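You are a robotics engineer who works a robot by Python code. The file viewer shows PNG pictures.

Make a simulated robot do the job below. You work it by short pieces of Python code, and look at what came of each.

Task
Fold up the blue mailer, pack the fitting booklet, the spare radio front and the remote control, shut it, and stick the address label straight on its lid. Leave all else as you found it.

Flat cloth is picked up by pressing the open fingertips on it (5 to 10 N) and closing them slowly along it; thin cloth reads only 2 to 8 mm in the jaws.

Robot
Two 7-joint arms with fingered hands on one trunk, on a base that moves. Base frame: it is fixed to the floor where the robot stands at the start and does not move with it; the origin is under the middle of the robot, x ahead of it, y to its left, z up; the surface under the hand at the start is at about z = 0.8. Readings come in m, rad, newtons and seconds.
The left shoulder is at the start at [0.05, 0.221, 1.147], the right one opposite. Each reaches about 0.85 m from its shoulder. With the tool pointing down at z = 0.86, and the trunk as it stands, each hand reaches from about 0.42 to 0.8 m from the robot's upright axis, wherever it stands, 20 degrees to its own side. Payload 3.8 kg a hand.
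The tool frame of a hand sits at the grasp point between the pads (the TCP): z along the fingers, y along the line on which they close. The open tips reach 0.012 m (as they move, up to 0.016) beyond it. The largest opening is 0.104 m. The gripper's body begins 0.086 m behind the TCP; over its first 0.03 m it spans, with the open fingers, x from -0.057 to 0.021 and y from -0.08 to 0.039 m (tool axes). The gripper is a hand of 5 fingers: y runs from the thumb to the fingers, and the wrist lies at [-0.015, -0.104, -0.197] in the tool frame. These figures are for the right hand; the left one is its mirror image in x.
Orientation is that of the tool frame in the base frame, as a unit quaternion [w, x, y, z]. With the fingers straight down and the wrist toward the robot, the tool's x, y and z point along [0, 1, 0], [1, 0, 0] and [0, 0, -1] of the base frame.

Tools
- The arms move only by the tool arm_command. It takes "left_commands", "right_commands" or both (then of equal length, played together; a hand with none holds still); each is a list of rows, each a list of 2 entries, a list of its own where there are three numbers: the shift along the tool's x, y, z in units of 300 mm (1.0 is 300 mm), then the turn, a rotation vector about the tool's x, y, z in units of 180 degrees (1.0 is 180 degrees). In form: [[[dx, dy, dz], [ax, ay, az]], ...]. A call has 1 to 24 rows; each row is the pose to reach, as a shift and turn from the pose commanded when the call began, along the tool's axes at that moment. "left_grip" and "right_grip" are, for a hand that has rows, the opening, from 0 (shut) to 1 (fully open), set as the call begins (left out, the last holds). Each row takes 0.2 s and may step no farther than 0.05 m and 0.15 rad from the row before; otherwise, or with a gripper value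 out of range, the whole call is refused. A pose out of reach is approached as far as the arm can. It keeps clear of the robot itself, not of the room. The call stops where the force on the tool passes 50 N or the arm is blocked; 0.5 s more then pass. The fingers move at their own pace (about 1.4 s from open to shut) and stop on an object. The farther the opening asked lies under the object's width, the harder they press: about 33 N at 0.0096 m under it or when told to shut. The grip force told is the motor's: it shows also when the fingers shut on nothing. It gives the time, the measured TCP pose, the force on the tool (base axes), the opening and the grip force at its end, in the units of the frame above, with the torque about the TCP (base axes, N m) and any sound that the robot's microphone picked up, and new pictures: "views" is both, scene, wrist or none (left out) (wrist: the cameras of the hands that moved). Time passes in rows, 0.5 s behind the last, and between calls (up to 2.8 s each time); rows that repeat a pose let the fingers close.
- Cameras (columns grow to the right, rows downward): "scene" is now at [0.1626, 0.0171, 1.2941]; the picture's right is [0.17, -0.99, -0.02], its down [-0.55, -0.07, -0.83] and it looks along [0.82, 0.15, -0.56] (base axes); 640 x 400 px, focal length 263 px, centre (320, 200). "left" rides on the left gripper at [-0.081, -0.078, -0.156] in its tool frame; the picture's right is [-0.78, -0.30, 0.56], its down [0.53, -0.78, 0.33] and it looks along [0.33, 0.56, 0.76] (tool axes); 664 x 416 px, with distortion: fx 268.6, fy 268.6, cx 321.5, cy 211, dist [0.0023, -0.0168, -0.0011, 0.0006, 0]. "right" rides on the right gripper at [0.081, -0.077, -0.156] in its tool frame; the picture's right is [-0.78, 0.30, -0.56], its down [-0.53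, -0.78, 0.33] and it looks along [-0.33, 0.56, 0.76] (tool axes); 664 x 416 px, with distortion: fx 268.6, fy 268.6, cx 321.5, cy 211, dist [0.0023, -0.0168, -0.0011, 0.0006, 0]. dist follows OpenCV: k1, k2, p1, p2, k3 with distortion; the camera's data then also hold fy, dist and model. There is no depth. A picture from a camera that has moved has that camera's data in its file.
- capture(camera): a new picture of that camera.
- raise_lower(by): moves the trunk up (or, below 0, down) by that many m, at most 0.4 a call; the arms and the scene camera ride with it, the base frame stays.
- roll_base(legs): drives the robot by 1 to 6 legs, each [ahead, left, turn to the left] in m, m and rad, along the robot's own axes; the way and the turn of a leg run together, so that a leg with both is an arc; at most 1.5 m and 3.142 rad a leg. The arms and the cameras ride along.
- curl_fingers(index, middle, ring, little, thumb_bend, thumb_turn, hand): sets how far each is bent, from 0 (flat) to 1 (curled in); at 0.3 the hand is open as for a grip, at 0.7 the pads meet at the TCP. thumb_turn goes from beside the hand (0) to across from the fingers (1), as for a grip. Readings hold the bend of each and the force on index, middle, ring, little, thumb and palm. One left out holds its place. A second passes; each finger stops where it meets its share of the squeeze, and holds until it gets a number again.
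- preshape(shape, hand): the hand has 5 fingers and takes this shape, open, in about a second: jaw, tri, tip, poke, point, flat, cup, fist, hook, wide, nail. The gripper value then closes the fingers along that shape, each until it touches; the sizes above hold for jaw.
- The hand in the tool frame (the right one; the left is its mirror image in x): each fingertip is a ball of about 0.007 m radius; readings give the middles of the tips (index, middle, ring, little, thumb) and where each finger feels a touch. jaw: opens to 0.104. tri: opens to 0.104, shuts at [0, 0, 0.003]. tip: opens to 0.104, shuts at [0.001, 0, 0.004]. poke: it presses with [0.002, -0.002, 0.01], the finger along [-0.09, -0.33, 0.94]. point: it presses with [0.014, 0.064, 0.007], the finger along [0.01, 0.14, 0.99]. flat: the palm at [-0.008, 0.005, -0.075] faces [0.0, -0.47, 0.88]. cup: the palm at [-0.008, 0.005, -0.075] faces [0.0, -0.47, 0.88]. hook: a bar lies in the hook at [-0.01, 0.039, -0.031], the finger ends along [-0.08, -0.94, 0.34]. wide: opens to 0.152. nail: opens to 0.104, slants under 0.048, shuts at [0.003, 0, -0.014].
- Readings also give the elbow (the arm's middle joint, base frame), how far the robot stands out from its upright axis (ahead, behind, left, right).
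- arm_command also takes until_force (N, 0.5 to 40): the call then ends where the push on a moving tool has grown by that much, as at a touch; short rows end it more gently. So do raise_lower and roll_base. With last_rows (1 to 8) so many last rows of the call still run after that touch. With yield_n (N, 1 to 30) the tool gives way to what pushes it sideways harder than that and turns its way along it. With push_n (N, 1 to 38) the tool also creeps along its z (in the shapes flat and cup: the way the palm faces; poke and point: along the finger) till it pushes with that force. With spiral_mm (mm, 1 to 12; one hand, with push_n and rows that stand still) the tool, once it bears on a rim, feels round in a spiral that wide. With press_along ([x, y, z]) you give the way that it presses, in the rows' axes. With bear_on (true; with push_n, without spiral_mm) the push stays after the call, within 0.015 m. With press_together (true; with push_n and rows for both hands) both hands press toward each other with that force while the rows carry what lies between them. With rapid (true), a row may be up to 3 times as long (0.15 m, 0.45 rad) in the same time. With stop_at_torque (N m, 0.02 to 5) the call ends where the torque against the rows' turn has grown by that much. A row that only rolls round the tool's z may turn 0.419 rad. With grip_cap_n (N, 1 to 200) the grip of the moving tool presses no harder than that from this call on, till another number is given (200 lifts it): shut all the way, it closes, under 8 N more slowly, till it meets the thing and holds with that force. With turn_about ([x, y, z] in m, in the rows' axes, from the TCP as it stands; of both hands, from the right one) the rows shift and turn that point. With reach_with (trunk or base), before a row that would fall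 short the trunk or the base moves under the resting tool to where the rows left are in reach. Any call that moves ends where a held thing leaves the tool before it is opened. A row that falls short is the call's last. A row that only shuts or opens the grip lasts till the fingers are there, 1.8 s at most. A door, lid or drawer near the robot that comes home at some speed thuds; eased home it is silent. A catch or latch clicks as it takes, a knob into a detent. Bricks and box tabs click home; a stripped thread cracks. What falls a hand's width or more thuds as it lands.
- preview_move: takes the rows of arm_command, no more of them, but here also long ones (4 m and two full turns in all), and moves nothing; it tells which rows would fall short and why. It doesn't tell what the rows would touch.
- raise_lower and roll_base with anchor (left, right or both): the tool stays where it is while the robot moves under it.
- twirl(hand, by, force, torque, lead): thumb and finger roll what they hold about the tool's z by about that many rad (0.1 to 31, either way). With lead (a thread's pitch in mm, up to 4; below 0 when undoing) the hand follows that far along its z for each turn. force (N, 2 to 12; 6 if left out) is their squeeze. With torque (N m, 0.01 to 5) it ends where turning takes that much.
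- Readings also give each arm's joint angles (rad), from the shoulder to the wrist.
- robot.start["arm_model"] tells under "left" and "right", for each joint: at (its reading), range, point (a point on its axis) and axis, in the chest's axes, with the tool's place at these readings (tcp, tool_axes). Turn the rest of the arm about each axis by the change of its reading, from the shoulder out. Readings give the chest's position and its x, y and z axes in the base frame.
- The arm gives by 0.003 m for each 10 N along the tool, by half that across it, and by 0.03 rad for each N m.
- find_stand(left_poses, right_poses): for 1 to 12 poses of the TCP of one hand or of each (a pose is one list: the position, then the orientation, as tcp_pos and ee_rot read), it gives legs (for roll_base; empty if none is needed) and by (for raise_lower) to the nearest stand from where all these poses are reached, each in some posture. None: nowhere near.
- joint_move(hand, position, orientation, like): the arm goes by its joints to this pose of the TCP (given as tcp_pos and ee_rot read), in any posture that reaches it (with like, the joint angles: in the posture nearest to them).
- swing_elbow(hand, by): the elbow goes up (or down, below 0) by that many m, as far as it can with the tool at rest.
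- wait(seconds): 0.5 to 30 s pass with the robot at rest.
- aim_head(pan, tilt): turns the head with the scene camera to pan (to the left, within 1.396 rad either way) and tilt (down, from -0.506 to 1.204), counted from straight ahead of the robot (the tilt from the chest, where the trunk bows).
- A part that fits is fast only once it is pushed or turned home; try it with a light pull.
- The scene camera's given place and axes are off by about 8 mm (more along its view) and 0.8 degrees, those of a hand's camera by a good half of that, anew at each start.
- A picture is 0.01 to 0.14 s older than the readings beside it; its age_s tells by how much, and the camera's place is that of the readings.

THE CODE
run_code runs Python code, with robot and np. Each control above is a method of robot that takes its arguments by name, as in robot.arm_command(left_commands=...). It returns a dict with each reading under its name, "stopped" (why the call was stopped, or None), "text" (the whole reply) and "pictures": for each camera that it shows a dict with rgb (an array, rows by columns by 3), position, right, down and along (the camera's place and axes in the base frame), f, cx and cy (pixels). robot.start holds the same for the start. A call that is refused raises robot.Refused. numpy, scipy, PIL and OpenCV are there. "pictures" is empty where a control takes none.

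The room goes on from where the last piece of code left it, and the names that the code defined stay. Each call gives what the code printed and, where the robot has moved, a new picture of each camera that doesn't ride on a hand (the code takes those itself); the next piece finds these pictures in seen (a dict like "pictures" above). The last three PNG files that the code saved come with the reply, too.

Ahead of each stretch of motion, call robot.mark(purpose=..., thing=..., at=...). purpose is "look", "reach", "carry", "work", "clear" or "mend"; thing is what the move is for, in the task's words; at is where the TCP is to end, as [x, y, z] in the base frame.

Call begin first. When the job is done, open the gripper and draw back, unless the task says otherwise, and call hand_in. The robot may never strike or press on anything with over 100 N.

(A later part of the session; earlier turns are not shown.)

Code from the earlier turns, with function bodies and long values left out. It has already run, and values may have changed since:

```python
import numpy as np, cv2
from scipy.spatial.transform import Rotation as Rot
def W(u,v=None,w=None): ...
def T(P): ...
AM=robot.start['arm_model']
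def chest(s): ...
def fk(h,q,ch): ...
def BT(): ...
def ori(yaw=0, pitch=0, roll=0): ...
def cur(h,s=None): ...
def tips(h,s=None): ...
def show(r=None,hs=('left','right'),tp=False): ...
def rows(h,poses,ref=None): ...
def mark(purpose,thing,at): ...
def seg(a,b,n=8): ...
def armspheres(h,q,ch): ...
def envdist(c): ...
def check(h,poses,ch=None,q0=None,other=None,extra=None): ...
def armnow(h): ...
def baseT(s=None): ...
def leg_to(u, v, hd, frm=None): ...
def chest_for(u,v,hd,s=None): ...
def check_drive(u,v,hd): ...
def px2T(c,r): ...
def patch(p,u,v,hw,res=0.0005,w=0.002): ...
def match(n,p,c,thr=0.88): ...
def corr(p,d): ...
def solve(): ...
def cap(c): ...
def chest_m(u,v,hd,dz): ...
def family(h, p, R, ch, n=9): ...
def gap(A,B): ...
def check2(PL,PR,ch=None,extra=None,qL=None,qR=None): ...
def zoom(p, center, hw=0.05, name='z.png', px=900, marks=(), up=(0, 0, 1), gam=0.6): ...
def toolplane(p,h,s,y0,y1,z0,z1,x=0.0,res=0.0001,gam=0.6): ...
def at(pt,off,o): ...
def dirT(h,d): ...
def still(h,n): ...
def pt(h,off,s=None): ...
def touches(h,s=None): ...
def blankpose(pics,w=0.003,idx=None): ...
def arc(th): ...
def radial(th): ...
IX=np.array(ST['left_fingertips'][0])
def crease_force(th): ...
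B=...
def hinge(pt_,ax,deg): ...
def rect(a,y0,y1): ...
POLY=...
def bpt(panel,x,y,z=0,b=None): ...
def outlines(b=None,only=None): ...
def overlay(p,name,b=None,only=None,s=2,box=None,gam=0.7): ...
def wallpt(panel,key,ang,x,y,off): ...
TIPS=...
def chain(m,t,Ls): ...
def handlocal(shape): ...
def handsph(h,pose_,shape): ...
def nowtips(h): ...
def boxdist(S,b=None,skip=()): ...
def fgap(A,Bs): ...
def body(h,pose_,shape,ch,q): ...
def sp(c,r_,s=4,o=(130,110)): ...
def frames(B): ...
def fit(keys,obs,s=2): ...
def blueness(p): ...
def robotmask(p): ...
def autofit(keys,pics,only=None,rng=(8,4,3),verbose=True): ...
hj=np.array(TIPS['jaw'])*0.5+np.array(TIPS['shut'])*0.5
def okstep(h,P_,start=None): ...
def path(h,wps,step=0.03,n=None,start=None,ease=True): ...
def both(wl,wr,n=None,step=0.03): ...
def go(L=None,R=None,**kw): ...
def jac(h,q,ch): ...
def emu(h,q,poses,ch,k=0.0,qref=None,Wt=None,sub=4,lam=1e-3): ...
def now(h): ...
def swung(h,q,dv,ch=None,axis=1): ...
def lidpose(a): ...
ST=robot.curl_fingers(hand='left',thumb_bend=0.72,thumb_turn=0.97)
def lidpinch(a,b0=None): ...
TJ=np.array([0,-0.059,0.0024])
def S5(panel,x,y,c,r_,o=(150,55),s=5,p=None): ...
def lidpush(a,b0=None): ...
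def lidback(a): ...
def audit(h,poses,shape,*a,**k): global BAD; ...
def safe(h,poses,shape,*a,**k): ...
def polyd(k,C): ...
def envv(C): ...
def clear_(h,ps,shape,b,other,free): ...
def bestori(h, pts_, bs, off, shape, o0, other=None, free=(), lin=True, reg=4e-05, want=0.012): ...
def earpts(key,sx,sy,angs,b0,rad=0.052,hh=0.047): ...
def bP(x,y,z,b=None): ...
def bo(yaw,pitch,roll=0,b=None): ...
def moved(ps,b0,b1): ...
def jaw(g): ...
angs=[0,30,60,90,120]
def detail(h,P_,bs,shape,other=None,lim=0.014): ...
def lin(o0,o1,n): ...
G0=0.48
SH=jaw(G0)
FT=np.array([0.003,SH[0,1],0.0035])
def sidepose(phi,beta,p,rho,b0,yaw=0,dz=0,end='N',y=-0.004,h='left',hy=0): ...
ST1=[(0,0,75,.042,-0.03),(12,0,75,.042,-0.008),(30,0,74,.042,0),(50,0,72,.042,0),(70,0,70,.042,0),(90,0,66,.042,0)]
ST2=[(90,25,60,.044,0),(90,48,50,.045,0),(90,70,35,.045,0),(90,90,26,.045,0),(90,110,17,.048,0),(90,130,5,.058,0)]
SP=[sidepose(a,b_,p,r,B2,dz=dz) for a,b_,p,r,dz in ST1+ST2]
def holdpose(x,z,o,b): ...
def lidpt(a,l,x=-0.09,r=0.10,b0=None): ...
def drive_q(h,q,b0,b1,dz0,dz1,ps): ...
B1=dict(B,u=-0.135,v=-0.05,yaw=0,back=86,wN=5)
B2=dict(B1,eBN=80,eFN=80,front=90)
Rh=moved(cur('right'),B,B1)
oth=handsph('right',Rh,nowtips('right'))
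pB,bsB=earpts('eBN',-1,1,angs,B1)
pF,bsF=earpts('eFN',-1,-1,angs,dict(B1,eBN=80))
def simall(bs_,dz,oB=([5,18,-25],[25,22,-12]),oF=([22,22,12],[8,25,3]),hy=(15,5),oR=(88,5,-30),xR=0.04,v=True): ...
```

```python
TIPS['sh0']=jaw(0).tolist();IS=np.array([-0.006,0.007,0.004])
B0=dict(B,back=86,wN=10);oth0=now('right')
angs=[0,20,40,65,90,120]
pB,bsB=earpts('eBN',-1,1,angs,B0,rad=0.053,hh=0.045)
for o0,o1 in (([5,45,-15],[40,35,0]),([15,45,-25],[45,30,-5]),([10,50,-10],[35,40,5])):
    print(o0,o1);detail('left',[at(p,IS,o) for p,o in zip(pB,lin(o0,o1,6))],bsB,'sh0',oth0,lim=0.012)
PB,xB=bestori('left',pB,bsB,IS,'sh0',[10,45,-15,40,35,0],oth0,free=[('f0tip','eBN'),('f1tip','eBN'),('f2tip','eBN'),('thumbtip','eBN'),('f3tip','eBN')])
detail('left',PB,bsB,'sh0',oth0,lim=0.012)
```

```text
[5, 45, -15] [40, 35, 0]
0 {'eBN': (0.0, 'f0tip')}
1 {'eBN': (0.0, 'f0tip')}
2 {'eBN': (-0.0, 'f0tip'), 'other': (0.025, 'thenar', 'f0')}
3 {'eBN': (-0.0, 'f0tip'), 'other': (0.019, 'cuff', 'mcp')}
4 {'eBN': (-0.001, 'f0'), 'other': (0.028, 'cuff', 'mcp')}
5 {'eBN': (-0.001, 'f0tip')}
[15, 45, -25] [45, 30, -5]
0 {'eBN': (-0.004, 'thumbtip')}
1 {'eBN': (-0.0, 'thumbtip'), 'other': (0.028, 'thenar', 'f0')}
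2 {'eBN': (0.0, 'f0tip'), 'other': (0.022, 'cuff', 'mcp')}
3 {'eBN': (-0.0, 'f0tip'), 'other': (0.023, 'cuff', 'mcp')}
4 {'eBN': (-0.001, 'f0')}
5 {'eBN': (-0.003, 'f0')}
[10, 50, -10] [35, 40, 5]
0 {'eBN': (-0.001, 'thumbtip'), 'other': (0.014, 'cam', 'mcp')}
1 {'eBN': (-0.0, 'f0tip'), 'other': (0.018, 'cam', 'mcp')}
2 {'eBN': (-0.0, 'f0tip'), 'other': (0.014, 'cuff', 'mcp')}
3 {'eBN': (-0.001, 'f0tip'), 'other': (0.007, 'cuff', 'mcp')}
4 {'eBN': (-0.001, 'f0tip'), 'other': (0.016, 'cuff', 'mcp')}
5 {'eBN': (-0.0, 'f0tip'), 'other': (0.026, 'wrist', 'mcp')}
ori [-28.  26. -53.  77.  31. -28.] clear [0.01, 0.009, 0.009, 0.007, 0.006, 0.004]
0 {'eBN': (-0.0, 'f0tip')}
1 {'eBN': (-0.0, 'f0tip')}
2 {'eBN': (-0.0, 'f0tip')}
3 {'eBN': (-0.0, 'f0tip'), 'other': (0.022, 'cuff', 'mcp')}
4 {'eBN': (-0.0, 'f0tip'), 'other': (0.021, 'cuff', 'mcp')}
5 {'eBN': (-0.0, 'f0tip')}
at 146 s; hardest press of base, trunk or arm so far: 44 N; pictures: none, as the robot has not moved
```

```python
IR=np.array([0.027,0.008,0.0])  # left ring tip, shut
B1=dict(B0,u=-0.15,v=0.0,yaw=0);B2=dict(B1,eBN=80,eFN=80,front=90)
Rh=moved(cur('right'),B,B1);oth=handsph('right',Rh,nowtips('right'))
pF,bsF=earpts('eFN',-1,-1,angs,dict(B0,eBN=80),hh=0.045)
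oL=(42,52,0)
def simall(bs_,dz,oB=([8,42,-15],[40,33,-2]),oF=([20,22,5],[8,25,0]),hy=(12,3),oR=(88,-2,-33),xR=0.05):
    qL,ch=drive_q('left',ST['left_joint angles'],baseT(),bs_,0.06,dz,cur('left'));qR,_=drive_q('right',ST['right_joint angles'],baseT(),bs_,0.06,dz,cur('right'))
    print('BASE',bs_,dz,'elbow',T(fk('left',qL,ch)[2][3]).round(2),qR.round(2))
    def run(h,name,wps,shape,b,q,st,**k):
        P_=path(h,wps,start=st);print(name,len(P_),end=' ');S,q=audit(h,P_,shape,bs=b,ch=ch,q0=q,**k);print('      elbow',T(fk(h,q,ch)[2][3]).round(2));return q,P_[-1]
    st=cur('left');sr=cur('right')
    a=lidpt(105,0,x=-0.092)[0]
    qL,st=run('left','tolid',[((-0.225,0.05,0.18),ori(15,54,0)),at(a+[-0.095,-0.035,0],IR,(32,52,0)),at(a+[0,-0.015,0],IR,oL)],'sh0',B,qL,st,other=oth0)
    LP=[(at(lidpt(a_,l,x=-0.092)[0],IR,oL),lidpt(a_,l)[1]) for a_,l in ((90,-5),(75,-8),(58,-8))];detail('left',[x[0] for x in LP],[x[1] for x in LP],'sh0',lim=0.006)
    qL,st=run('left','push',[x[0] for x in LP],'sh0',B,qL,st,skip=tuple(POLY))
    qL,st=run('left','back',[at(lidpt(95,0,x=-0.1)[0],IR,oL)],'sh0',B,qL,st,skip=tuple(POLY))
    PB=[at(p,IS,o) for p,o in zip(pB,lin(*oB,6))]
    qL,st=run('left','toear',[(st[0]+[-0.075,0.0,-0.01],ori(28,48,-5)),(PB[0][0]+[-0.04,0.02,0.045],PB[0][1]),(PB[0][0]+[0,0.012,0],PB[0][1])],'sh0',B0,qL,st,other=oth0)
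    qL,st=run('left','bear',PB,'sh0',B0,qL,st,skip=('eBN',),other=oth0)
    PF=[at(p,TJ,o) for p,o in zip(pF,lin(*oF,6))]
    qL,st=run('left','up',[(st[0]+[-0.035,-0.02,0.02],ori(35,30,0)),(st[0]+[-0.02,-0.06,0.09],ori(28,25,0))],'sh0',dict(B0,eBN=80),qL,st,other=oth0)
    qL,st=run('left','tofear',[(PF[0][0]+[0,-0.014,0.05],PF[0][1]),(PF[0][0]+[0,-0.012,0],PF[0][1])],'jaw',dict(B0,eBN=80),qL,st,other=oth0)
    qL,st=run('left','fear',PF,'jaw',dict(B0,eBN=80),qL,st,skip=('eFN',),other=oth0)
    SP=[sidepose(a,b_,p,r,B2,dz=dz_,yaw=np.interp(b_,[0,130],hy)) for a,b_,p,r,dz_ in ST1+ST2]
    s0=SP[0][0]
    qR,sr=run('right','drag',[Rh],'shut',B1,qR,cur('right'),skip=tuple(POLY))
    qL,st=run('left','under',[(st[0]+[-0.06,0.04,0.05],ori(15,35,0)),(s0[0]+[-0.04,0.03,0.11],ori(18,62,0)),(s0[0]+[-0.05,0,0.01],s0[1]),s0],SH,B2,qL,st)
    Rp=holdpose(xR,0.045,oR,B2)
    qR,sr=run('right','tohold',[(sr[0]+[-0.04,-0.04,0.012],sr[1]),(sr[0]+[0.0,-0.13,0.09],ori(62,45,-20)),(Rp[0]+[-0.05,0,0.07],Rp[1]),Rp],hj,B2,qR,sr)
    So=[s for s in armspheres('right',qR,ch) if s[2] in ('upper','elbow','fore','wrist')]+handsph('right',Rp,'shut')
    qL,st=run('left','st1',[s[0] for s in SP[1:6]],SH,B2,qL,st,skip=tuple(POLY),other=So)
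    qL,st=run('left','st2',[s[0] for s in SP[6:]],SH,B2,qL,st,skip=tuple(POLY),other=So)
    print(min(boxdist(So,b).get('s2N',(1,)) for ps,b in SP))
simall((-0.76,-0.16,0),0.06)
```

```text
BASE (-0.76, -0.16, 0) 0.06 elbow [-0.68  0.24  0.18] [ 0.57  0.15 -1.38  0.93 -2.34 -1.01  2.97]
tolid 12 left err 0.000 {'lid': (0.006, 'f3tip', 11), 'tuck': (0.01, 'f2', 11), 'wN': (0.003, 'f0tip', 5), 'card': (-0.025, 'cam', 11)} min|j6| 0.69 limit j2 0.22 q [ 0.64 -0.18 -0.62  1.16 -1.34 -1.39  1.43]
      elbow [-0.56 -0.01  0.18]
0 {'lid': (-0.003, 'f3tip'), 'wN': (-0.004, 'f3tip')}
1 {'lid': (0.0, 'f2tip'), 'wN': (-0.001, 'f3tip')}
2 {'lid': (-0.0, 'f2tip'), 'wN': (0.001, 'f3tip')}
push 7 left err 0.000 {'card': (-0.018, 'cam', 0)} min|j6| 1.16 limit j2 0.26 q [ 0.53  0.12 -0.46  1.37 -1.19 -1.16  1.41]
      elbow [-0.58  0.08  0.16]
back 5 left err 0.000 {'card': (0.006, 'cam', 4)} min|j6| 1.19 limit j2 0.32 q [ 0.57 -0.08 -0.58  1.33 -1.3  -1.34  1.36]
      elbow [-0.57  0.02  0.16]
toear 10 left err 0.000 {'eBN': (0.01, 'thumbtip', 9), 'wN': (0.012, 'f3tip', 1), 'card': (0.013, 'cam', 0), 'other': (0.049, 'cam', 'mcp', 9)} min|j6| 0.54 limit j2 0.37 q [-0.01  0.49 -0.35  1.84 -0.82 -0.54  1.55]
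      elbow [-0.73  0.19  0.15]
bear 8 left err 0.000 {'wN': (0.014, 'f2', 4), 'card': (0.046, 'cam', 7), 'other': (0.024, 'wrist', 'palm', 4)} min|j6| 0.58 limit j2 0.30 q [ 0.45 -0.1  -0.48  1.32 -1.08 -1.25  1.35]
      elbow [-0.6   0.02  0.15]
up 6 left err 0.000 {'eBN': (-0.009, 'thumbtip', 0), 'card': (0.014, 'cam', 5), 'other': (0.042, 'wrist', 'mcp', 0)} min|j6| 1.26 limit j2 0.23 q [ 0.47 -0.17 -0.48  1.62 -0.84 -1.36  0.88]
      elbow [-0.6  -0.    0.15]
tofear 5 left err 0.000 {'eFN': (0.011, 'thumbtip', 3), 'card': (0.022, 'cam', 0)} min|j6| 1.25 limit j2 0.19 q [ 0.45 -0.18 -0.54  1.45 -0.81 -1.25  0.9 ]
      elbow [-0.6  -0.01  0.15]
fear 5 left err 0.000 {'card': (0.027, 'cam', 0)} min|j6| 0.91 limit j2 0.26 q [ 0.56 -0.01 -0.41  1.37 -0.46 -0.91  0.71]
      elbow [-0.57  0.05  0.16]
drag 5 right err 0.000 {} min|j6| 0.97 limit j7 0.05 q [ 0.44  0.23 -1.44  1.18 -2.39 -0.97  2.84]
      elbow [-0.62 -0.42  0.14]
under 19 left err 0.000 {'front': (-0.003, 'thumbtip', 0), 'card': (0.039, 'cam', 0), 's2N': (0.002, 'f0', 18)} min|j6| 0.87 limit j4 0.31 q [-0.15  0.26 -0.75  1.18 -2.23 -1.44  2.47]
      elbow [-0.77  0.12  0.12]
tohold 21 right err 0.000 {'card': (-0.034, 'wrist', 18)} min|j6| 0.10 limit j7 0.19 q [ 1.02 -0.07 -0.8   0.78 -2.28  0.79  1.89]
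      elbow [-0.48 -0.34  0.25]
st1 8 left err 0.000 {} min|j6| 0.85 limit j7 0.58 q [-0.2   0.31 -0.53  1.9  -1.84 -0.85  1.88]
      elbow [-0.78  0.14  0.13]
st2 12 left err 0.000 {'other': (0.033, 'f0', 'mcp', 11)} min|j6| 0.61 limit j4 0.42 q [ 0.26  0.28 -0.36  1.91 -0.   -1.31  0.49]
      elbow [-0.65  0.13  0.13]
(0.031, 'palm')
at 146 s; hardest press of base, trunk or arm so far: 44 N; pictures: none, as the robot has not moved
```

```python
bs_=(-0.755,-0.155,0)
qL0,ch1=drive_q('left',ST['left_joint angles'],baseT(),bs_,0.06,0.06,cur('left'))
def run(h,name,wps,shape,b,q,st,ch=None,**k):
    P_=path(h,wps,start=st);print(name,len(P_),end=' ');S,q=audit(h,P_,shape,bs=b,ch=ch,q0=q,**k);print('      elbow',T(fk(h,q,ch or chest(ST))[2][3]).round(2));return q,P_[-1]
for oL,r in (((22,55,-8),0.075),((26,58,-12),0.07)):
    a=lidpt(105,0,x=-0.095,r=r)[0]
    qL,st=run('left','tolid',[((-0.235,0.055,0.17),ori(12,56,0)),at(a+[-0.095,-0.036,0],IR,(18,56,-5)),at(a+[0,-0.028,0],IR,oL)],'sh0',B,qL0,cur('left'),ch1,other=oth0)
    LP=[(at(lidpt(a_,l,x=-0.095,r=r)[0]+[0,-0.012,0],IR,oL),dict(lidpt(a_,l)[1],wN=15)) for a_,l in ((105,0),(90,-5),(75,-8),(58,-8))];detail('left',[x[0] for x in LP],[x[1] for x in LP],'sh0',lim=0.01)
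    qL,st=run('left','push',[x[0] for x in LP],'sh0',B,qL,st,ch1,skip=tuple(POLY))
check_drive(*bs_)
```

```text
tolid 12 left err 0.000 {'lid': (0.013, 'f3tip', 11), 'wN': (-0.005, 'f3', 10), 'card': (0.036, 'cam', 11), 'other': (0.035, 'wrist', 'mcp', 11)} min|j6| 0.67 limit j4 0.35 q [ 0.41  0.01 -0.64  1.48 -1.33 -1.04  1.55]
      elbow [-0.61  0.05  0.14]
0 {'lid': (0.001, 'f3tip'), 'wN': (-0.01, 'f3')}
1 {'lid': (0.003, 'f3tip'), 'wN': (0.002, 'f3tip')}
2 {'lid': (0.004, 'f3tip'), 'wN': (0.003, 'f3tip')}
3 {'lid': (0.006, 'f3tip'), 'wN': (0.005, 'f3tip')}
push 6 left err 0.000 {'card': (0.045, 'cam', 0)} min|j6| 0.84 limit j2 0.44 q [ 0.33  0.27 -0.47  1.58 -1.18 -0.84  1.6 ]
      elbow [-0.63  0.13  0.14]
tolid 12 left err 0.000 {'wN': (-0.004, 'f3', 10), 'card': (0.025, 'cam', 11), 'other': (0.024, 'wrist', 'mcp', 11)} min|j6| 0.68 limit j4 0.35 q [ 0.44 -0.04 -0.65  1.37 -1.44 -1.12  1.72]
      elbow [-0.6   0.04  0.14]
0 {'lid': (0.002, 'f3tip'), 'wN': (-0.009, 'f3')}
1 {'lid': (0.004, 'f3tip'), 'wN': (0.002, 'f3tip')}
2 {'lid': (0.005, 'f3tip'), 'wN': (0.003, 'f3tip')}
3 {'lid': (0.006, 'f3tip'), 'wN': (0.004, 'f3tip')}
push 6 left err 0.000 {'card': (0.034, 'cam', 0)} min|j6| 0.94 limit j2 0.40 q [ 0.36  0.22 -0.5   1.5  -1.31 -0.94  1.77]
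      elbow [-0.62  0.12  0.14]
left {'wall': (0.002, 'elbow', np.float64(0.0)), 'handle': (0.043, 'fore', np.float64(0.0)), 'card': (0.211, 'cam', np.float64(0.6)), 'table': (0.171, 'wrist', np.float64(0.0))}
right {'wall': (0.404, 'knuckle', np.float64(0.0)), 'handle': (0.384, 'knuckle', np.float64(0.0)), 'card': (0.19, 'knuckle', np.float64(0.8)), 'table': (0.048, 'palm', np.float64(0.0))}
at 146 s; hardest press of base, trunk or arm so far: 44 N; pictures: none, as the robot has not moved
```

```python
mark('reach','blue mailer lid',(-0.224,0.03,0.183))
ST=robot.roll_base(legs=[leg_to(*bs_)],anchor='right');show();print(baseT(),ST['right_joint angles'],ST['left_joint angles'])
ps=cap('scene');pl=cap('left');autofit(['u','v','yaw','back','front'],[ps,pl]);overlay(pl,'l.png');overlay(ps,'s.png')
```

```text
t 148.4 stopped: None []
  left [-0.2242  0.0285  0.1836] [ 3.8 55.7 -0.4] F [ 0.3  0.4 -0.9] gap 0.0991 ff [0.0, 0.0, 0.1, 0.0, 0.0, 0.0] elb [-0.7   0.23  0.17] []
  right [-0.2912 -0.0257  0.001 ] [46.1 76.1  0.1] F [-1.   0.5  3.1] gap 0.0011 ff [17.1, 5.7, 5.1, 0.0, 24.6, 0.0] elb [-0.59 -0.4   0.15] [('right_touch', [[0.0062, 0.0023, 0.0039], [-0.0116, 0.002, 0.0037], [-0.0272, 0.0025, 0.0013], None, [0.0003, -0.0013, 0.0005]])]
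[-0.75460652 -0.15275185  0.06757484] [0.548, 0.18, -1.388, 0.963, -2.325, -1.018, 2.958] [0.044, 0.63, -0.469, 2.166, -0.878, -0.778, 1.328]
{'u': -0.0386, 'v': -0.0572, 'yaw': -5.9, 'back': 106.1, 'front': 81.9} n [380, 200] med 0.59
at 148 s; hardest press of base, trunk or arm so far: 44 N; pictures: scene, l.png, s.png
```

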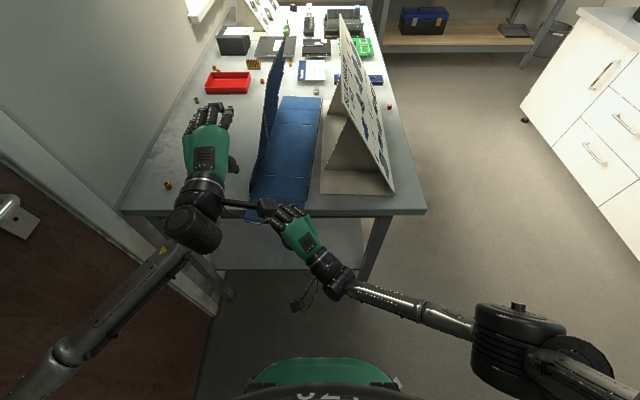

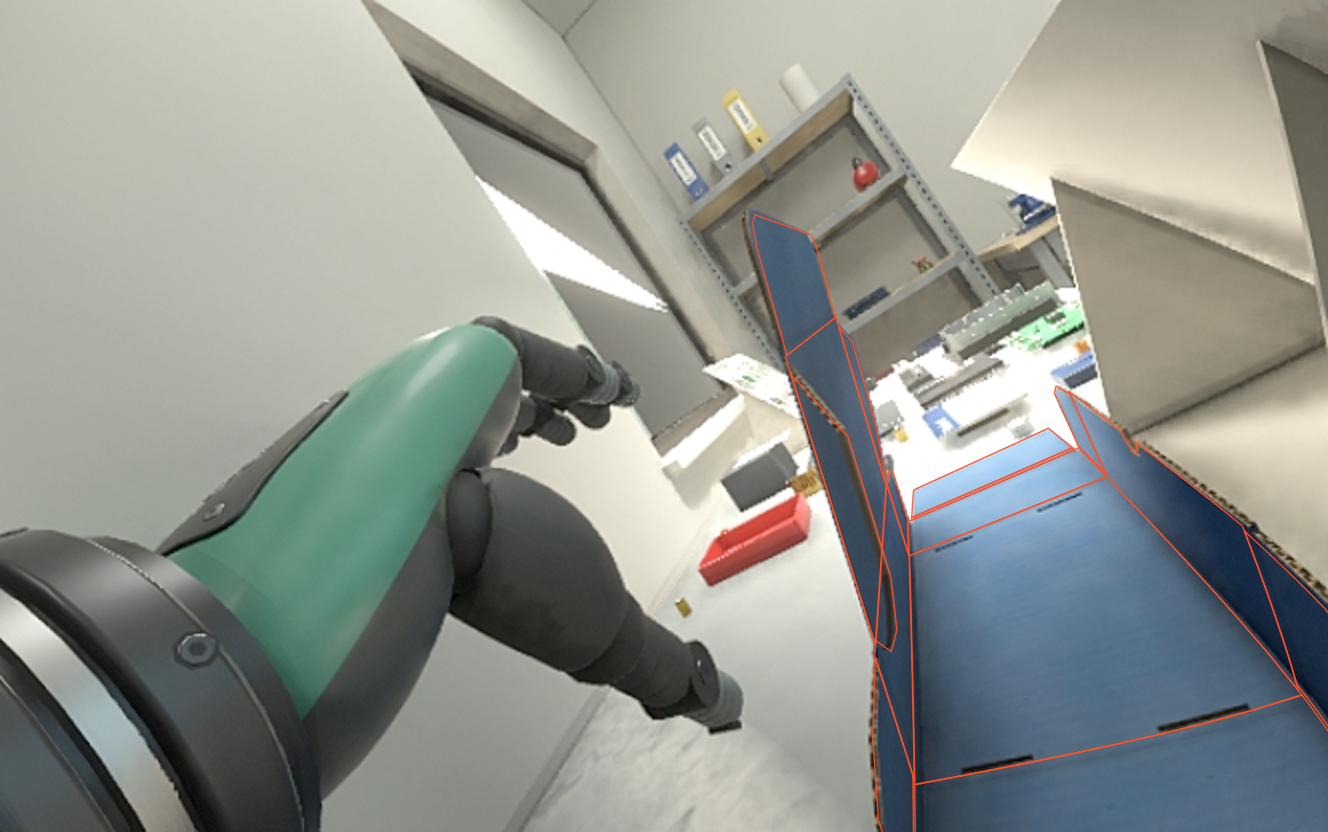

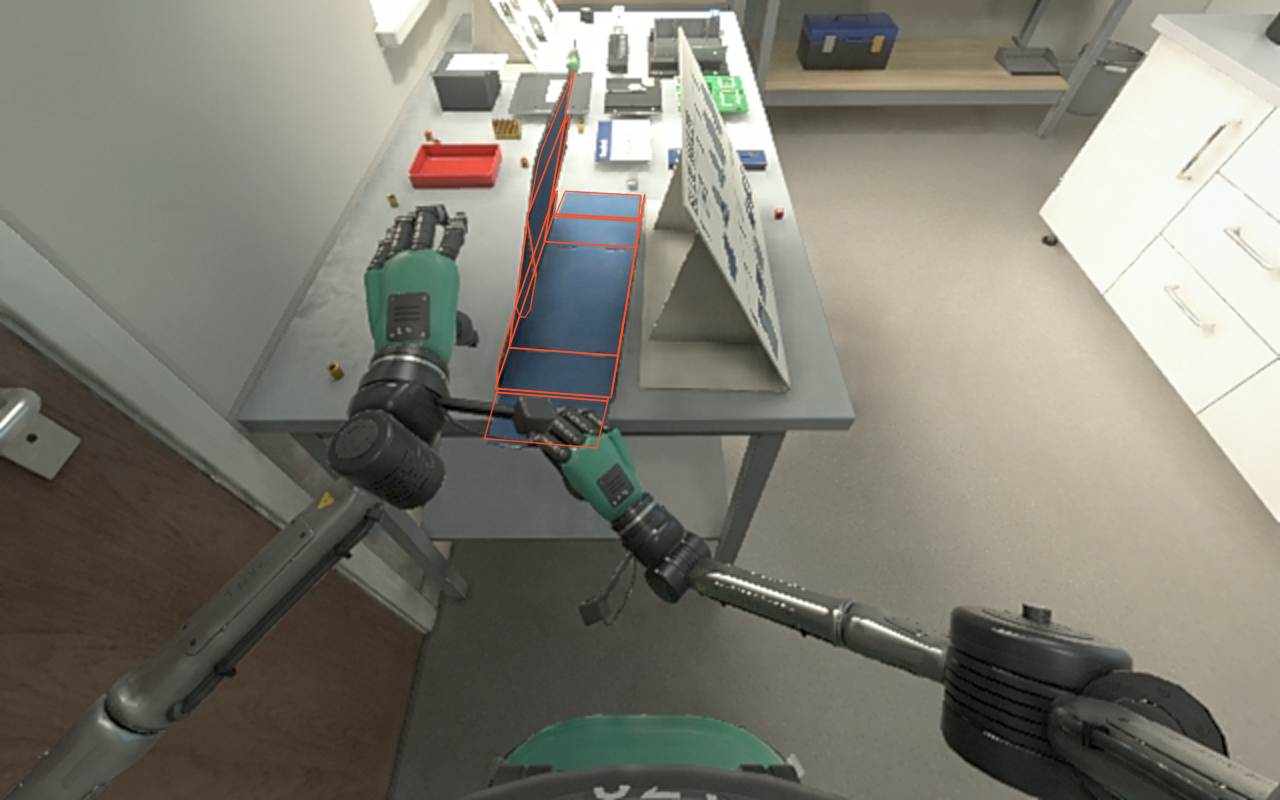

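```python
B.update(u=-0.041,v=-0.059,yaw=-6)
oL=(24,55,-6);r=0.075;oth0=now('right')
a=lidpt(106,0,x=-0.095,r=r)[0]
P1=path('left',[((-0.245,-0.005,0.165),ori(12,56,-2)),at(a+[-0.085,-0.04,0],IR,(20,56,-5)),at(a+[0,-0.034,0],IR,oL)],n=8)
safe('left',P1[:4],'jaw',other=oth0);safe('left',P1,'sh0',other=oth0)
mark('reach','blue mailer lid',P1[-1][0]);go(L=P1,left_grip=0.0,grip_cap_n=30);show(hs=('left',))
LP=[at(lidpt(a_,l,x=-0.095,r=r)[0]+[0,-0.008,0],IR,oL) for a_,l in ((106,0),(90,-5),(75,-8),(58,-8))]
P2=path('left',LP,n=7);P2+=[P2[-1]]*2
safe('left',P2,'sh0',other=oth0,skip=tuple(POLY))
mark('work','blue mailer back wall',P2[-1][0]);go(L=P2);show()
ps=cap('scene');pl=cap('left');B.update(back=60,lid=-8);autofit(['u','v','yaw','back','lid','tx'],[ps,pl],rng=(14,8,4));overlay(pl,'l.png');overlay(ps,'s.png')
```

```text
left err 0.000 {'wN': (0.003, 'f2tip', 3), 'other': (0.038, 'thumb', 'mcp', 3)} min|j6| 0.86 limit j4 0.35 q [ 0.15  0.15 -0.73  1.83 -1.36 -1.08  1.44]
left err 0.000 {'wN': (0.002, 'f3', 6), 'card': (0.022, 'cam', 7), 'other': (0.037, 'wrist', 'mcp', 7)} min|j6| 0.86 limit j4 0.35 q [ 0.44 -0.04 -0.65  1.39 -1.35 -1.08  1.55]
t 151.2 stopped: None []
  left [-0.1281 -0.0832  0.1335] [24.1 55.1 -5.8] F [0.4 0.3 0.1] gap 0.0341 ff [0.0, 0.2, 0.2, 0.0, 0.0, 0.0] elb [-0.58  0.07  0.15] []
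left err 0.000 {'card': (0.031, 'cam', 0), 'other': (0.026, 'wrist', 'mcp', 1)} min|j6| 0.99 limit j2 0.49 q [ 0.42  0.37 -0.63  1.54 -1.09 -0.99  1.64]
t 154.4 stopped: None []
  left [-0.1121  0.0693  0.125 ] [23.9 55.  -6.6] F [-6.7 -0.1  8.4] gap 0.004 ff [0.0, 3.3, 0.0, 0.0, 0.0, 7.6] elb [-0.6   0.16  0.16] [('left_mean force', [-4.51, 3.13, 9.34]), ('left_touch', [None, [0.0031, 0.0425, -0.0463], None, None, None])]
  right [-0.29   -0.0254  0.0021] [46.1 76.1 -0.1] F [ 3.6  1.4 -0.6] gap 0.0005 ff [0.0, 9.8, 4.6, 1.0, 29.2, 0.1] elb [-0.58 -0.4   0.15] [('right_mean force', [3.58, -0.67, 0.09]), ('right_touch', [None, [-0.009, 0.0043, 0.004], [-0.027, 0.0021, 0.0015], [-0.0425, -0.0011, -0.0116], [-0.0048, 0.0013, 0.0009]])]
{'u': -0.0304, 'v': -0.0376, 'yaw': -0.2, 'back': 68.4, 'lid': 1.5, 'tx': -3.2} n [214, 20] med 0.47
at 154 s; hardest press of base, trunk or arm so far: 44 N; pictures: scene, l.png, s.png
```

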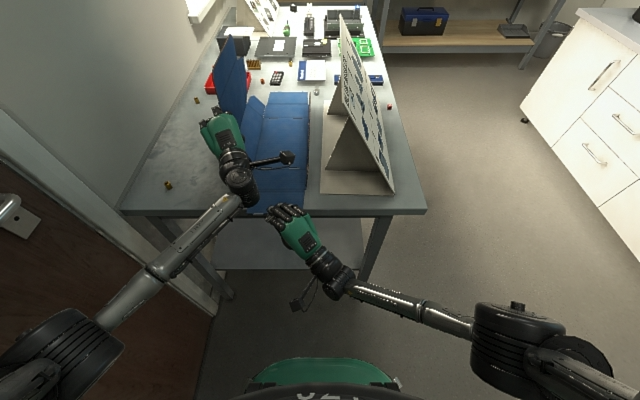

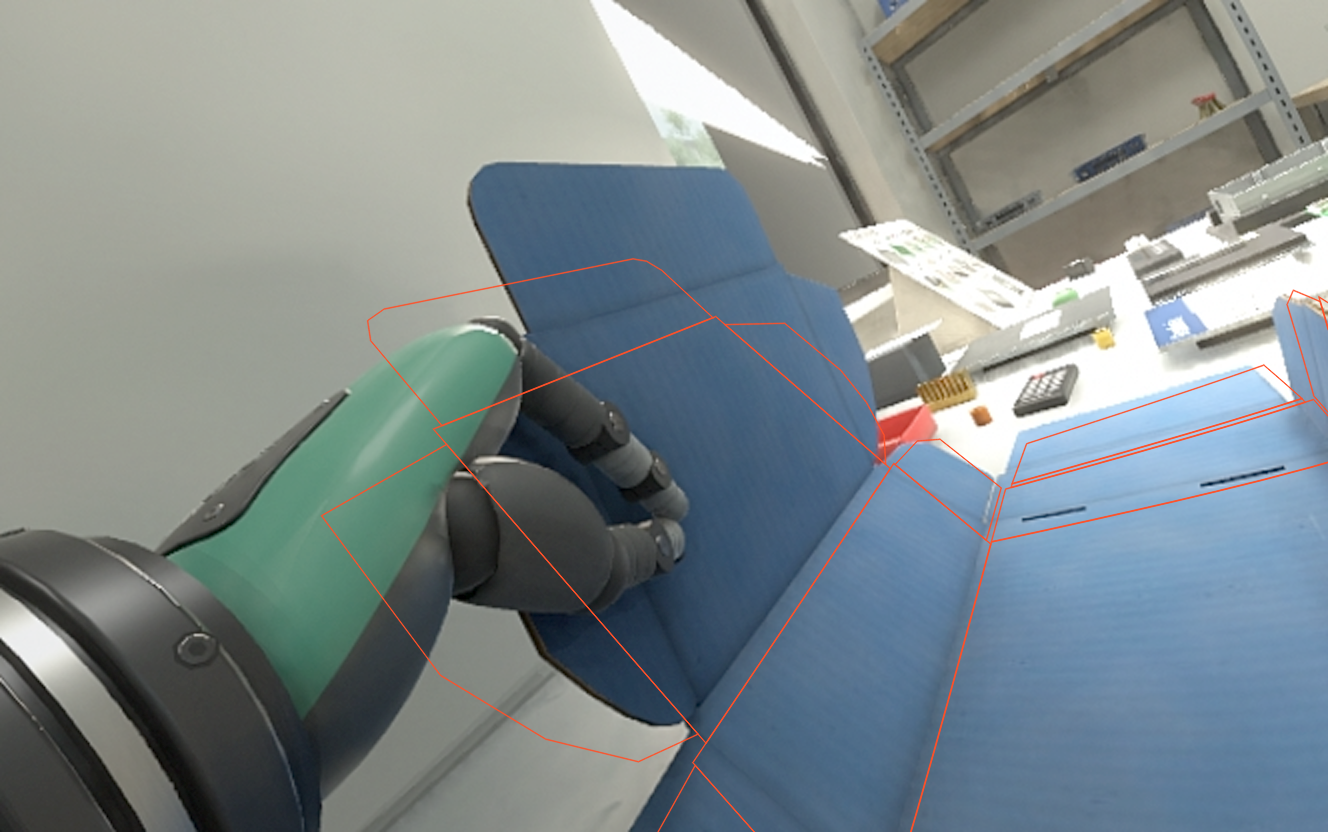

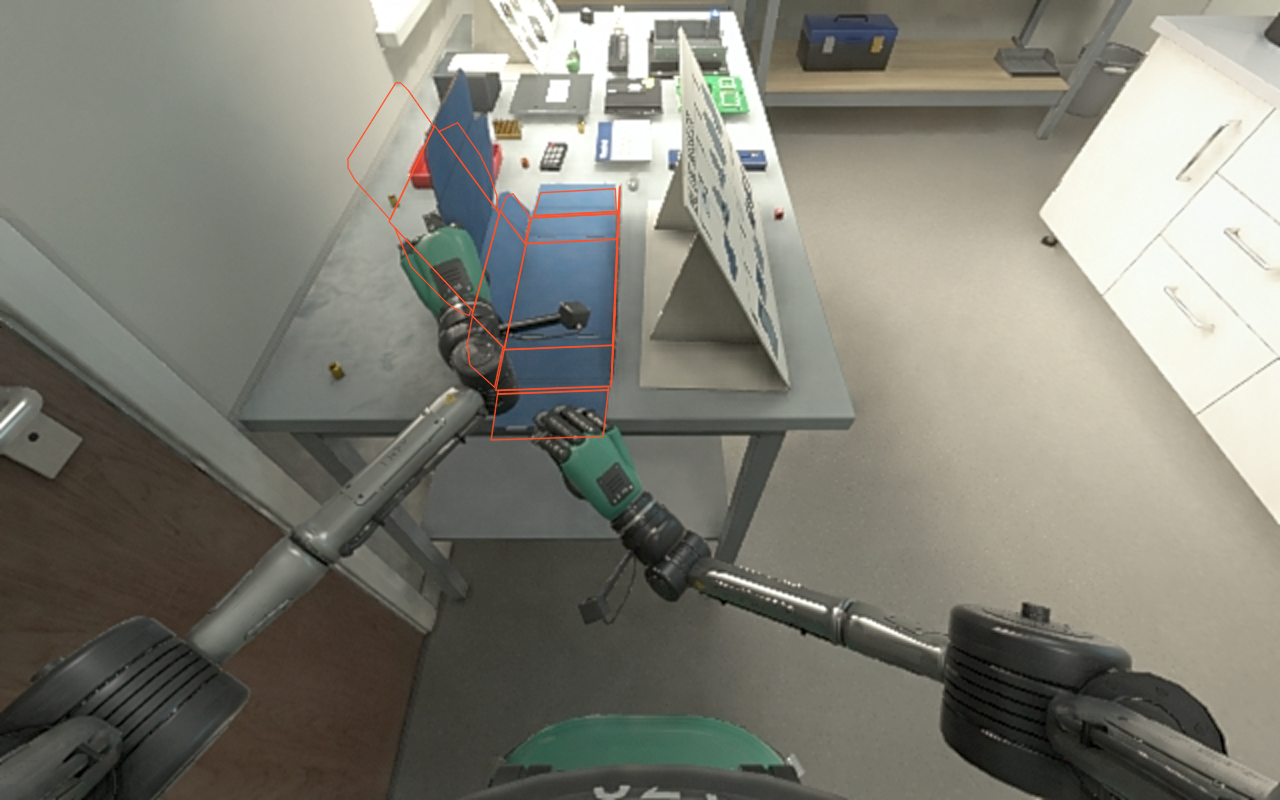

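```python
B.update(back=66,lid=22,wN=15,tx=0)
fit(['back','lid','tuck'],[(pl,'tuck',-0.098,0.349,476,170),(pl,'tuck',0.098,0.349,738,178),(pl,'lid',0.103,0.2885,780,268),(pl,'lid',-0.103,0.2885,527,335),(pl,'lid',-0.107,0.1435,695,712),(pl,'lid',0.107,0.1435,885,465),(ps,'tuck',0.098,0.349,463,72)])
pr=cap('right')
autofit(['u','v','yaw','back','lid','tuck','wN','tx','ty','w','front'],[ps,pl,pr],rng=(8,4,3));overlay(pl,'l.png');overlay(pr,'r.png');overlay(ps,'s.png',box=(170,20,350,240),s=5)
print(boxdist(now('left')));print(tips('left').round(3))
```

```text
{'back': 51.2388, 'lid': 48.934, 'tuck': -12.4048} [-20.1  -4.6   0.7  -7.5   8.   -6.8  -2.7   0.6  -7.1  19.6  -6.9   7.8
   3.5   1.1]
{'u': -0.0158, 'v': -0.0379, 'yaw': 0.4, 'back': 47.8, 'lid': 49.0, 'tuck': -11.7, 'wN': 33.6, 'tx': 0.8, 'ty': 0.1, 'w': 0.002, 'front': 88.2} n [230, 78, 25] med 0.56
{'front': (0.122, 'cam'), 'back': (0.051, 'thumb'), 'lid': (-0.005, 'thumbtip'), 'tuck': (0.015, 'f0'), 'eFN': (0.093, 'cam'), 'eBN': (0.051, 'thumb'), 'wN': (-0.017, 'thenar'), 'eFF': (0.33, 'cam'), 'eBF': (0.208, 'f0tip'), 'wF': (0.185, 'f1tip')}
[[-0.105  0.066  0.127]
 [-0.102  0.088  0.14 ]
 [-0.122  0.096  0.124]
 [-0.127  0.112  0.145]
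 [-0.114  0.069  0.117]]
at 154 s; hardest press of base, trunk or arm so far: 44 N; pictures: l.png, r.png, s.png
```

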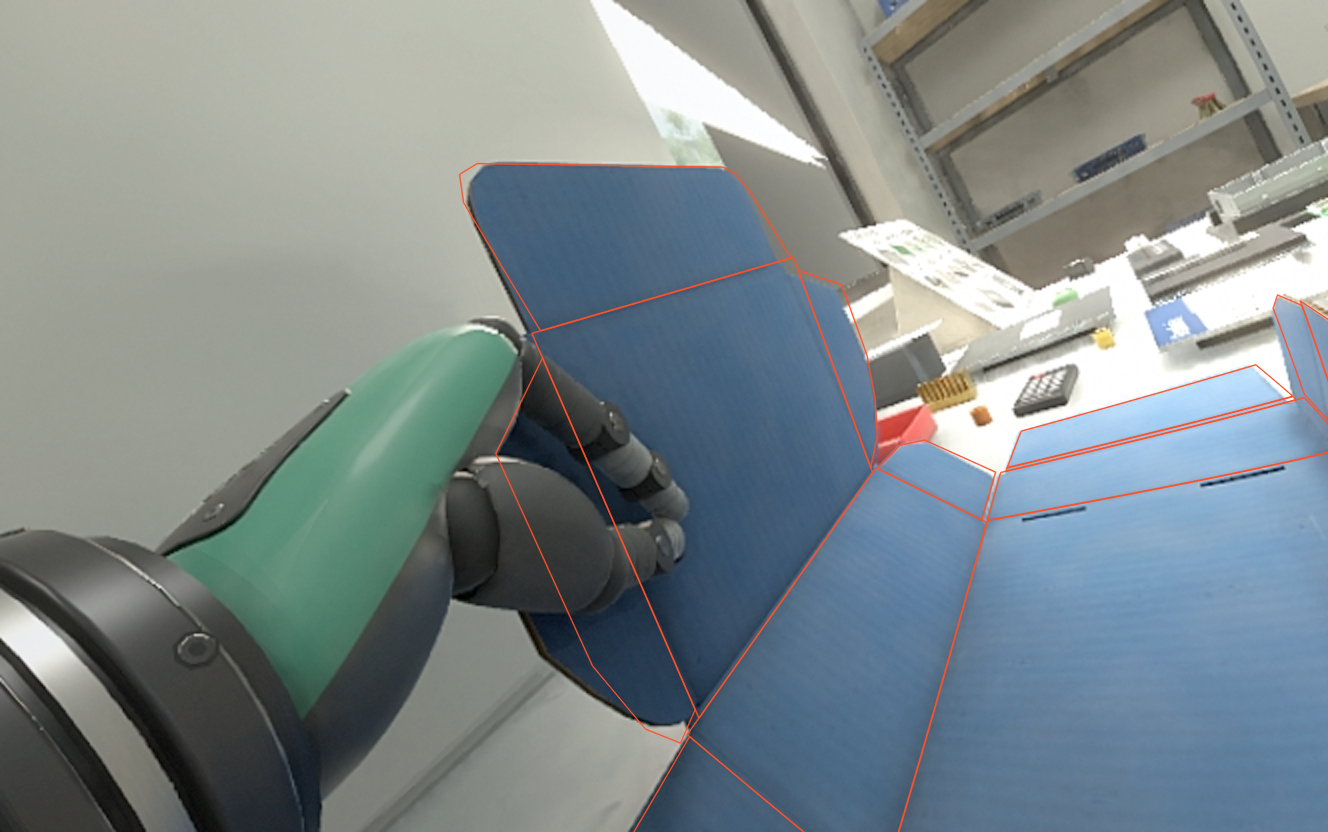

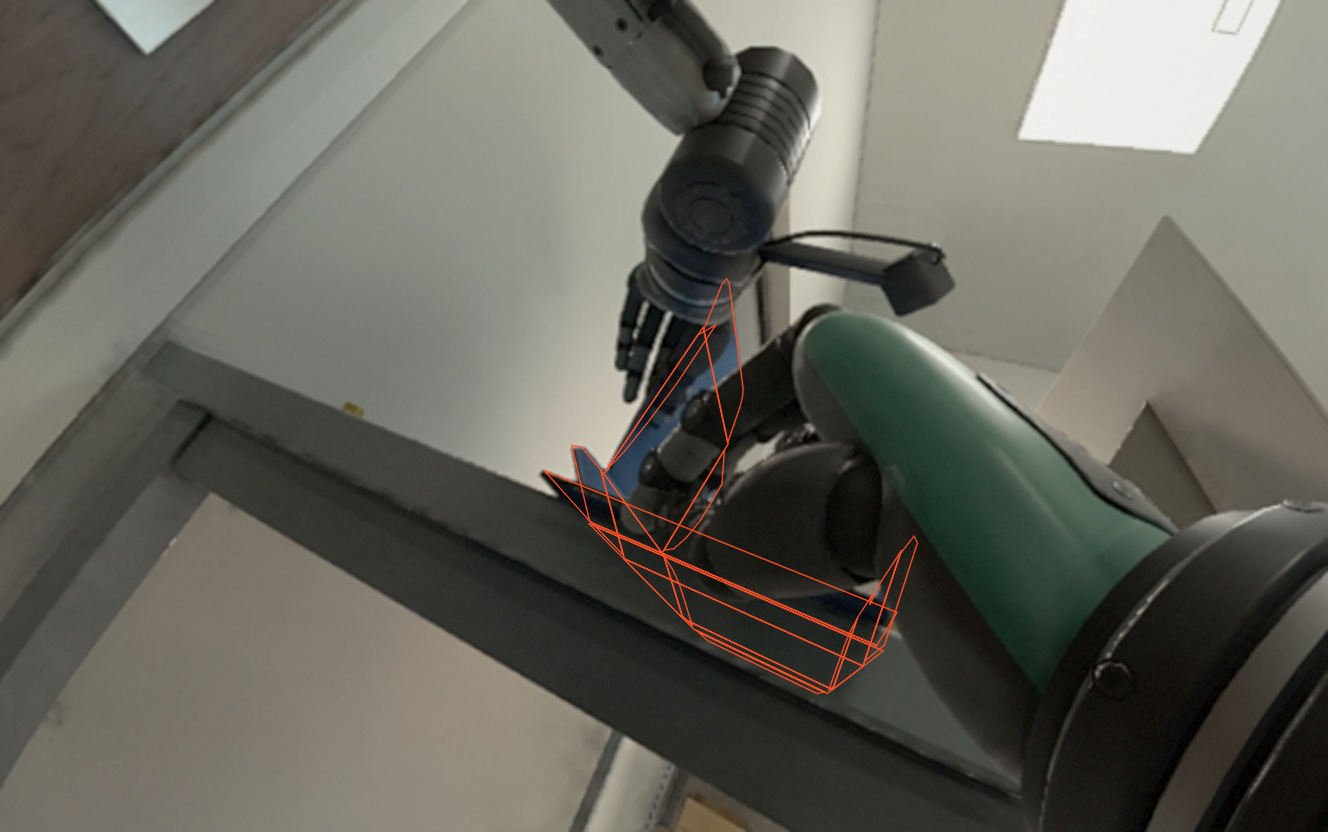

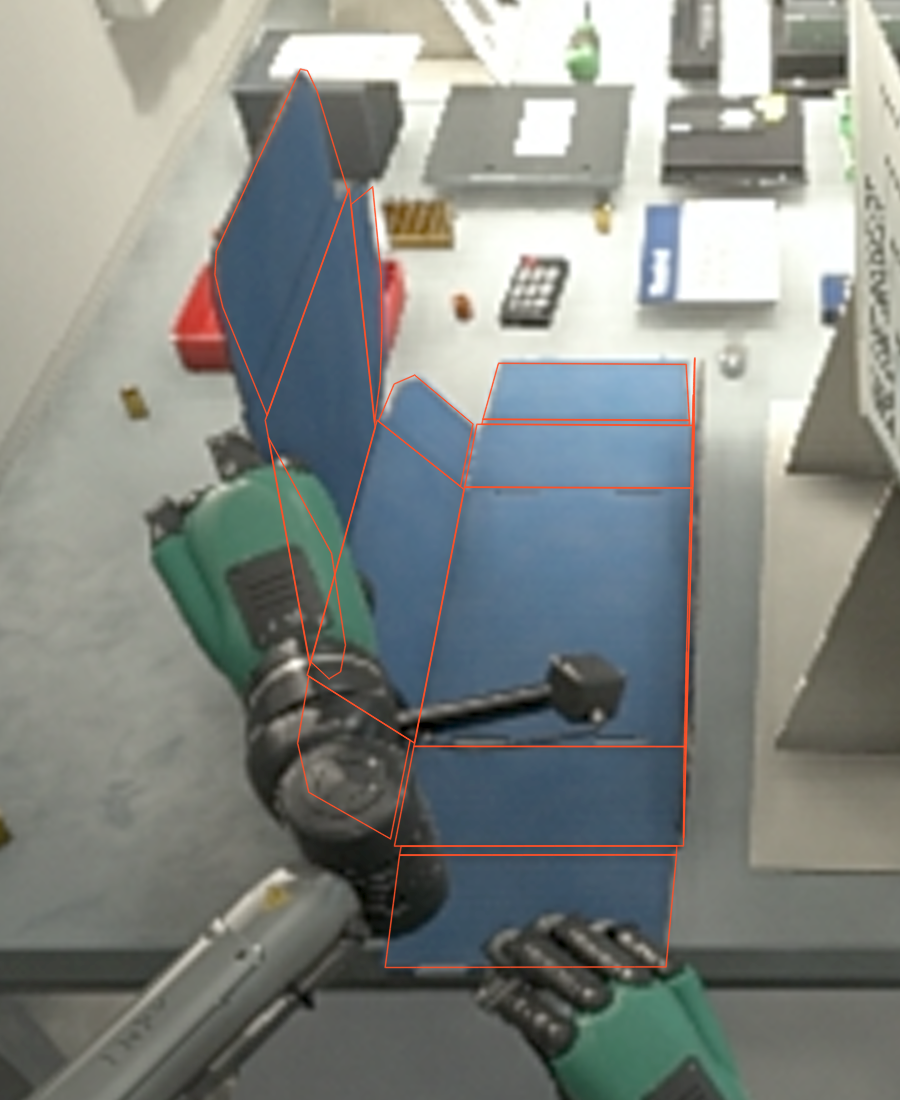

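```python
p0,R0=cur('left')
P1=path('left',[(p0+[-0.012,-0.02,0.012],R0),(p0+[-0.035,-0.042,0.02],R0),(p0+[-0.105,-0.066,0.022],R0)],n=8)
safe('left',P1,'sh0',other=now('right'),skip=tuple(POLY))
mark('mend','blue mailer wing',P1[-1][0]);go(L=P1);show()
ps=cap('scene');pl=cap('left');pr=cap('right');B.update(back=85,lid=10,tuck=0,u=-0.03);autofit(['u','v','yaw','back','lid','tuck','wN','front'],[ps,pl,pr],rng=(14,8,4,3));overlay(pl,'l.png');overlay(pr,'r.png');overlay(ps,'s.png',box=(170,20,350,240),s=5)
```

```text
left err 0.000 {'other': (0.031, 'wrist', 'mcp', 2)} min|j6| 1.03 limit j4 0.59 q [ 0.24  0.4  -0.75  1.92 -1.14 -1.24  1.51]
t 156.4 stopped: None []
  left [-0.2157  0.0028  0.14  ] [24.3 55.2 -6.1] F [2.5 1.7 1.2] gap 0.0 ff [0.7, 12.6, 0.0, 0.1, 0.1, 0.0] elb [-0.66  0.16  0.14] [('left_touch', [[-0.0023, 0.0279, -0.0627], [0.0082, 0.0074, 0.0114], None, None, None])]
  right [-0.2909 -0.0265  0.0005] [45.9 76.  -0. ] F [-1.5 -0.2 -0.6] gap 0.0004 ff [0.0, 9.5, 5.2, 0.8, 30.7, 0.0] elb [-0.58 -0.4   0.15] [('right_touch', [None, [-0.0087, 0.0044, 0.0041], [-0.0269, 0.0018, 0.0009], [-0.0438, -0.0012, -0.0115], [-0.0041, 0.0003, 0.002]])]
{'u': -0.0456, 'v': -0.0358, 'yaw': 1.2, 'back': 64.3, 'lid': 40.3, 'tuck': 6.7, 'wN': 40.1, 'front': 83.9} n [155, 144, 29] med 0.74
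at 156 s; hardest press of base, trunk or arm so far: 44 N; pictures: scene, l.png, r.png, s.png
```

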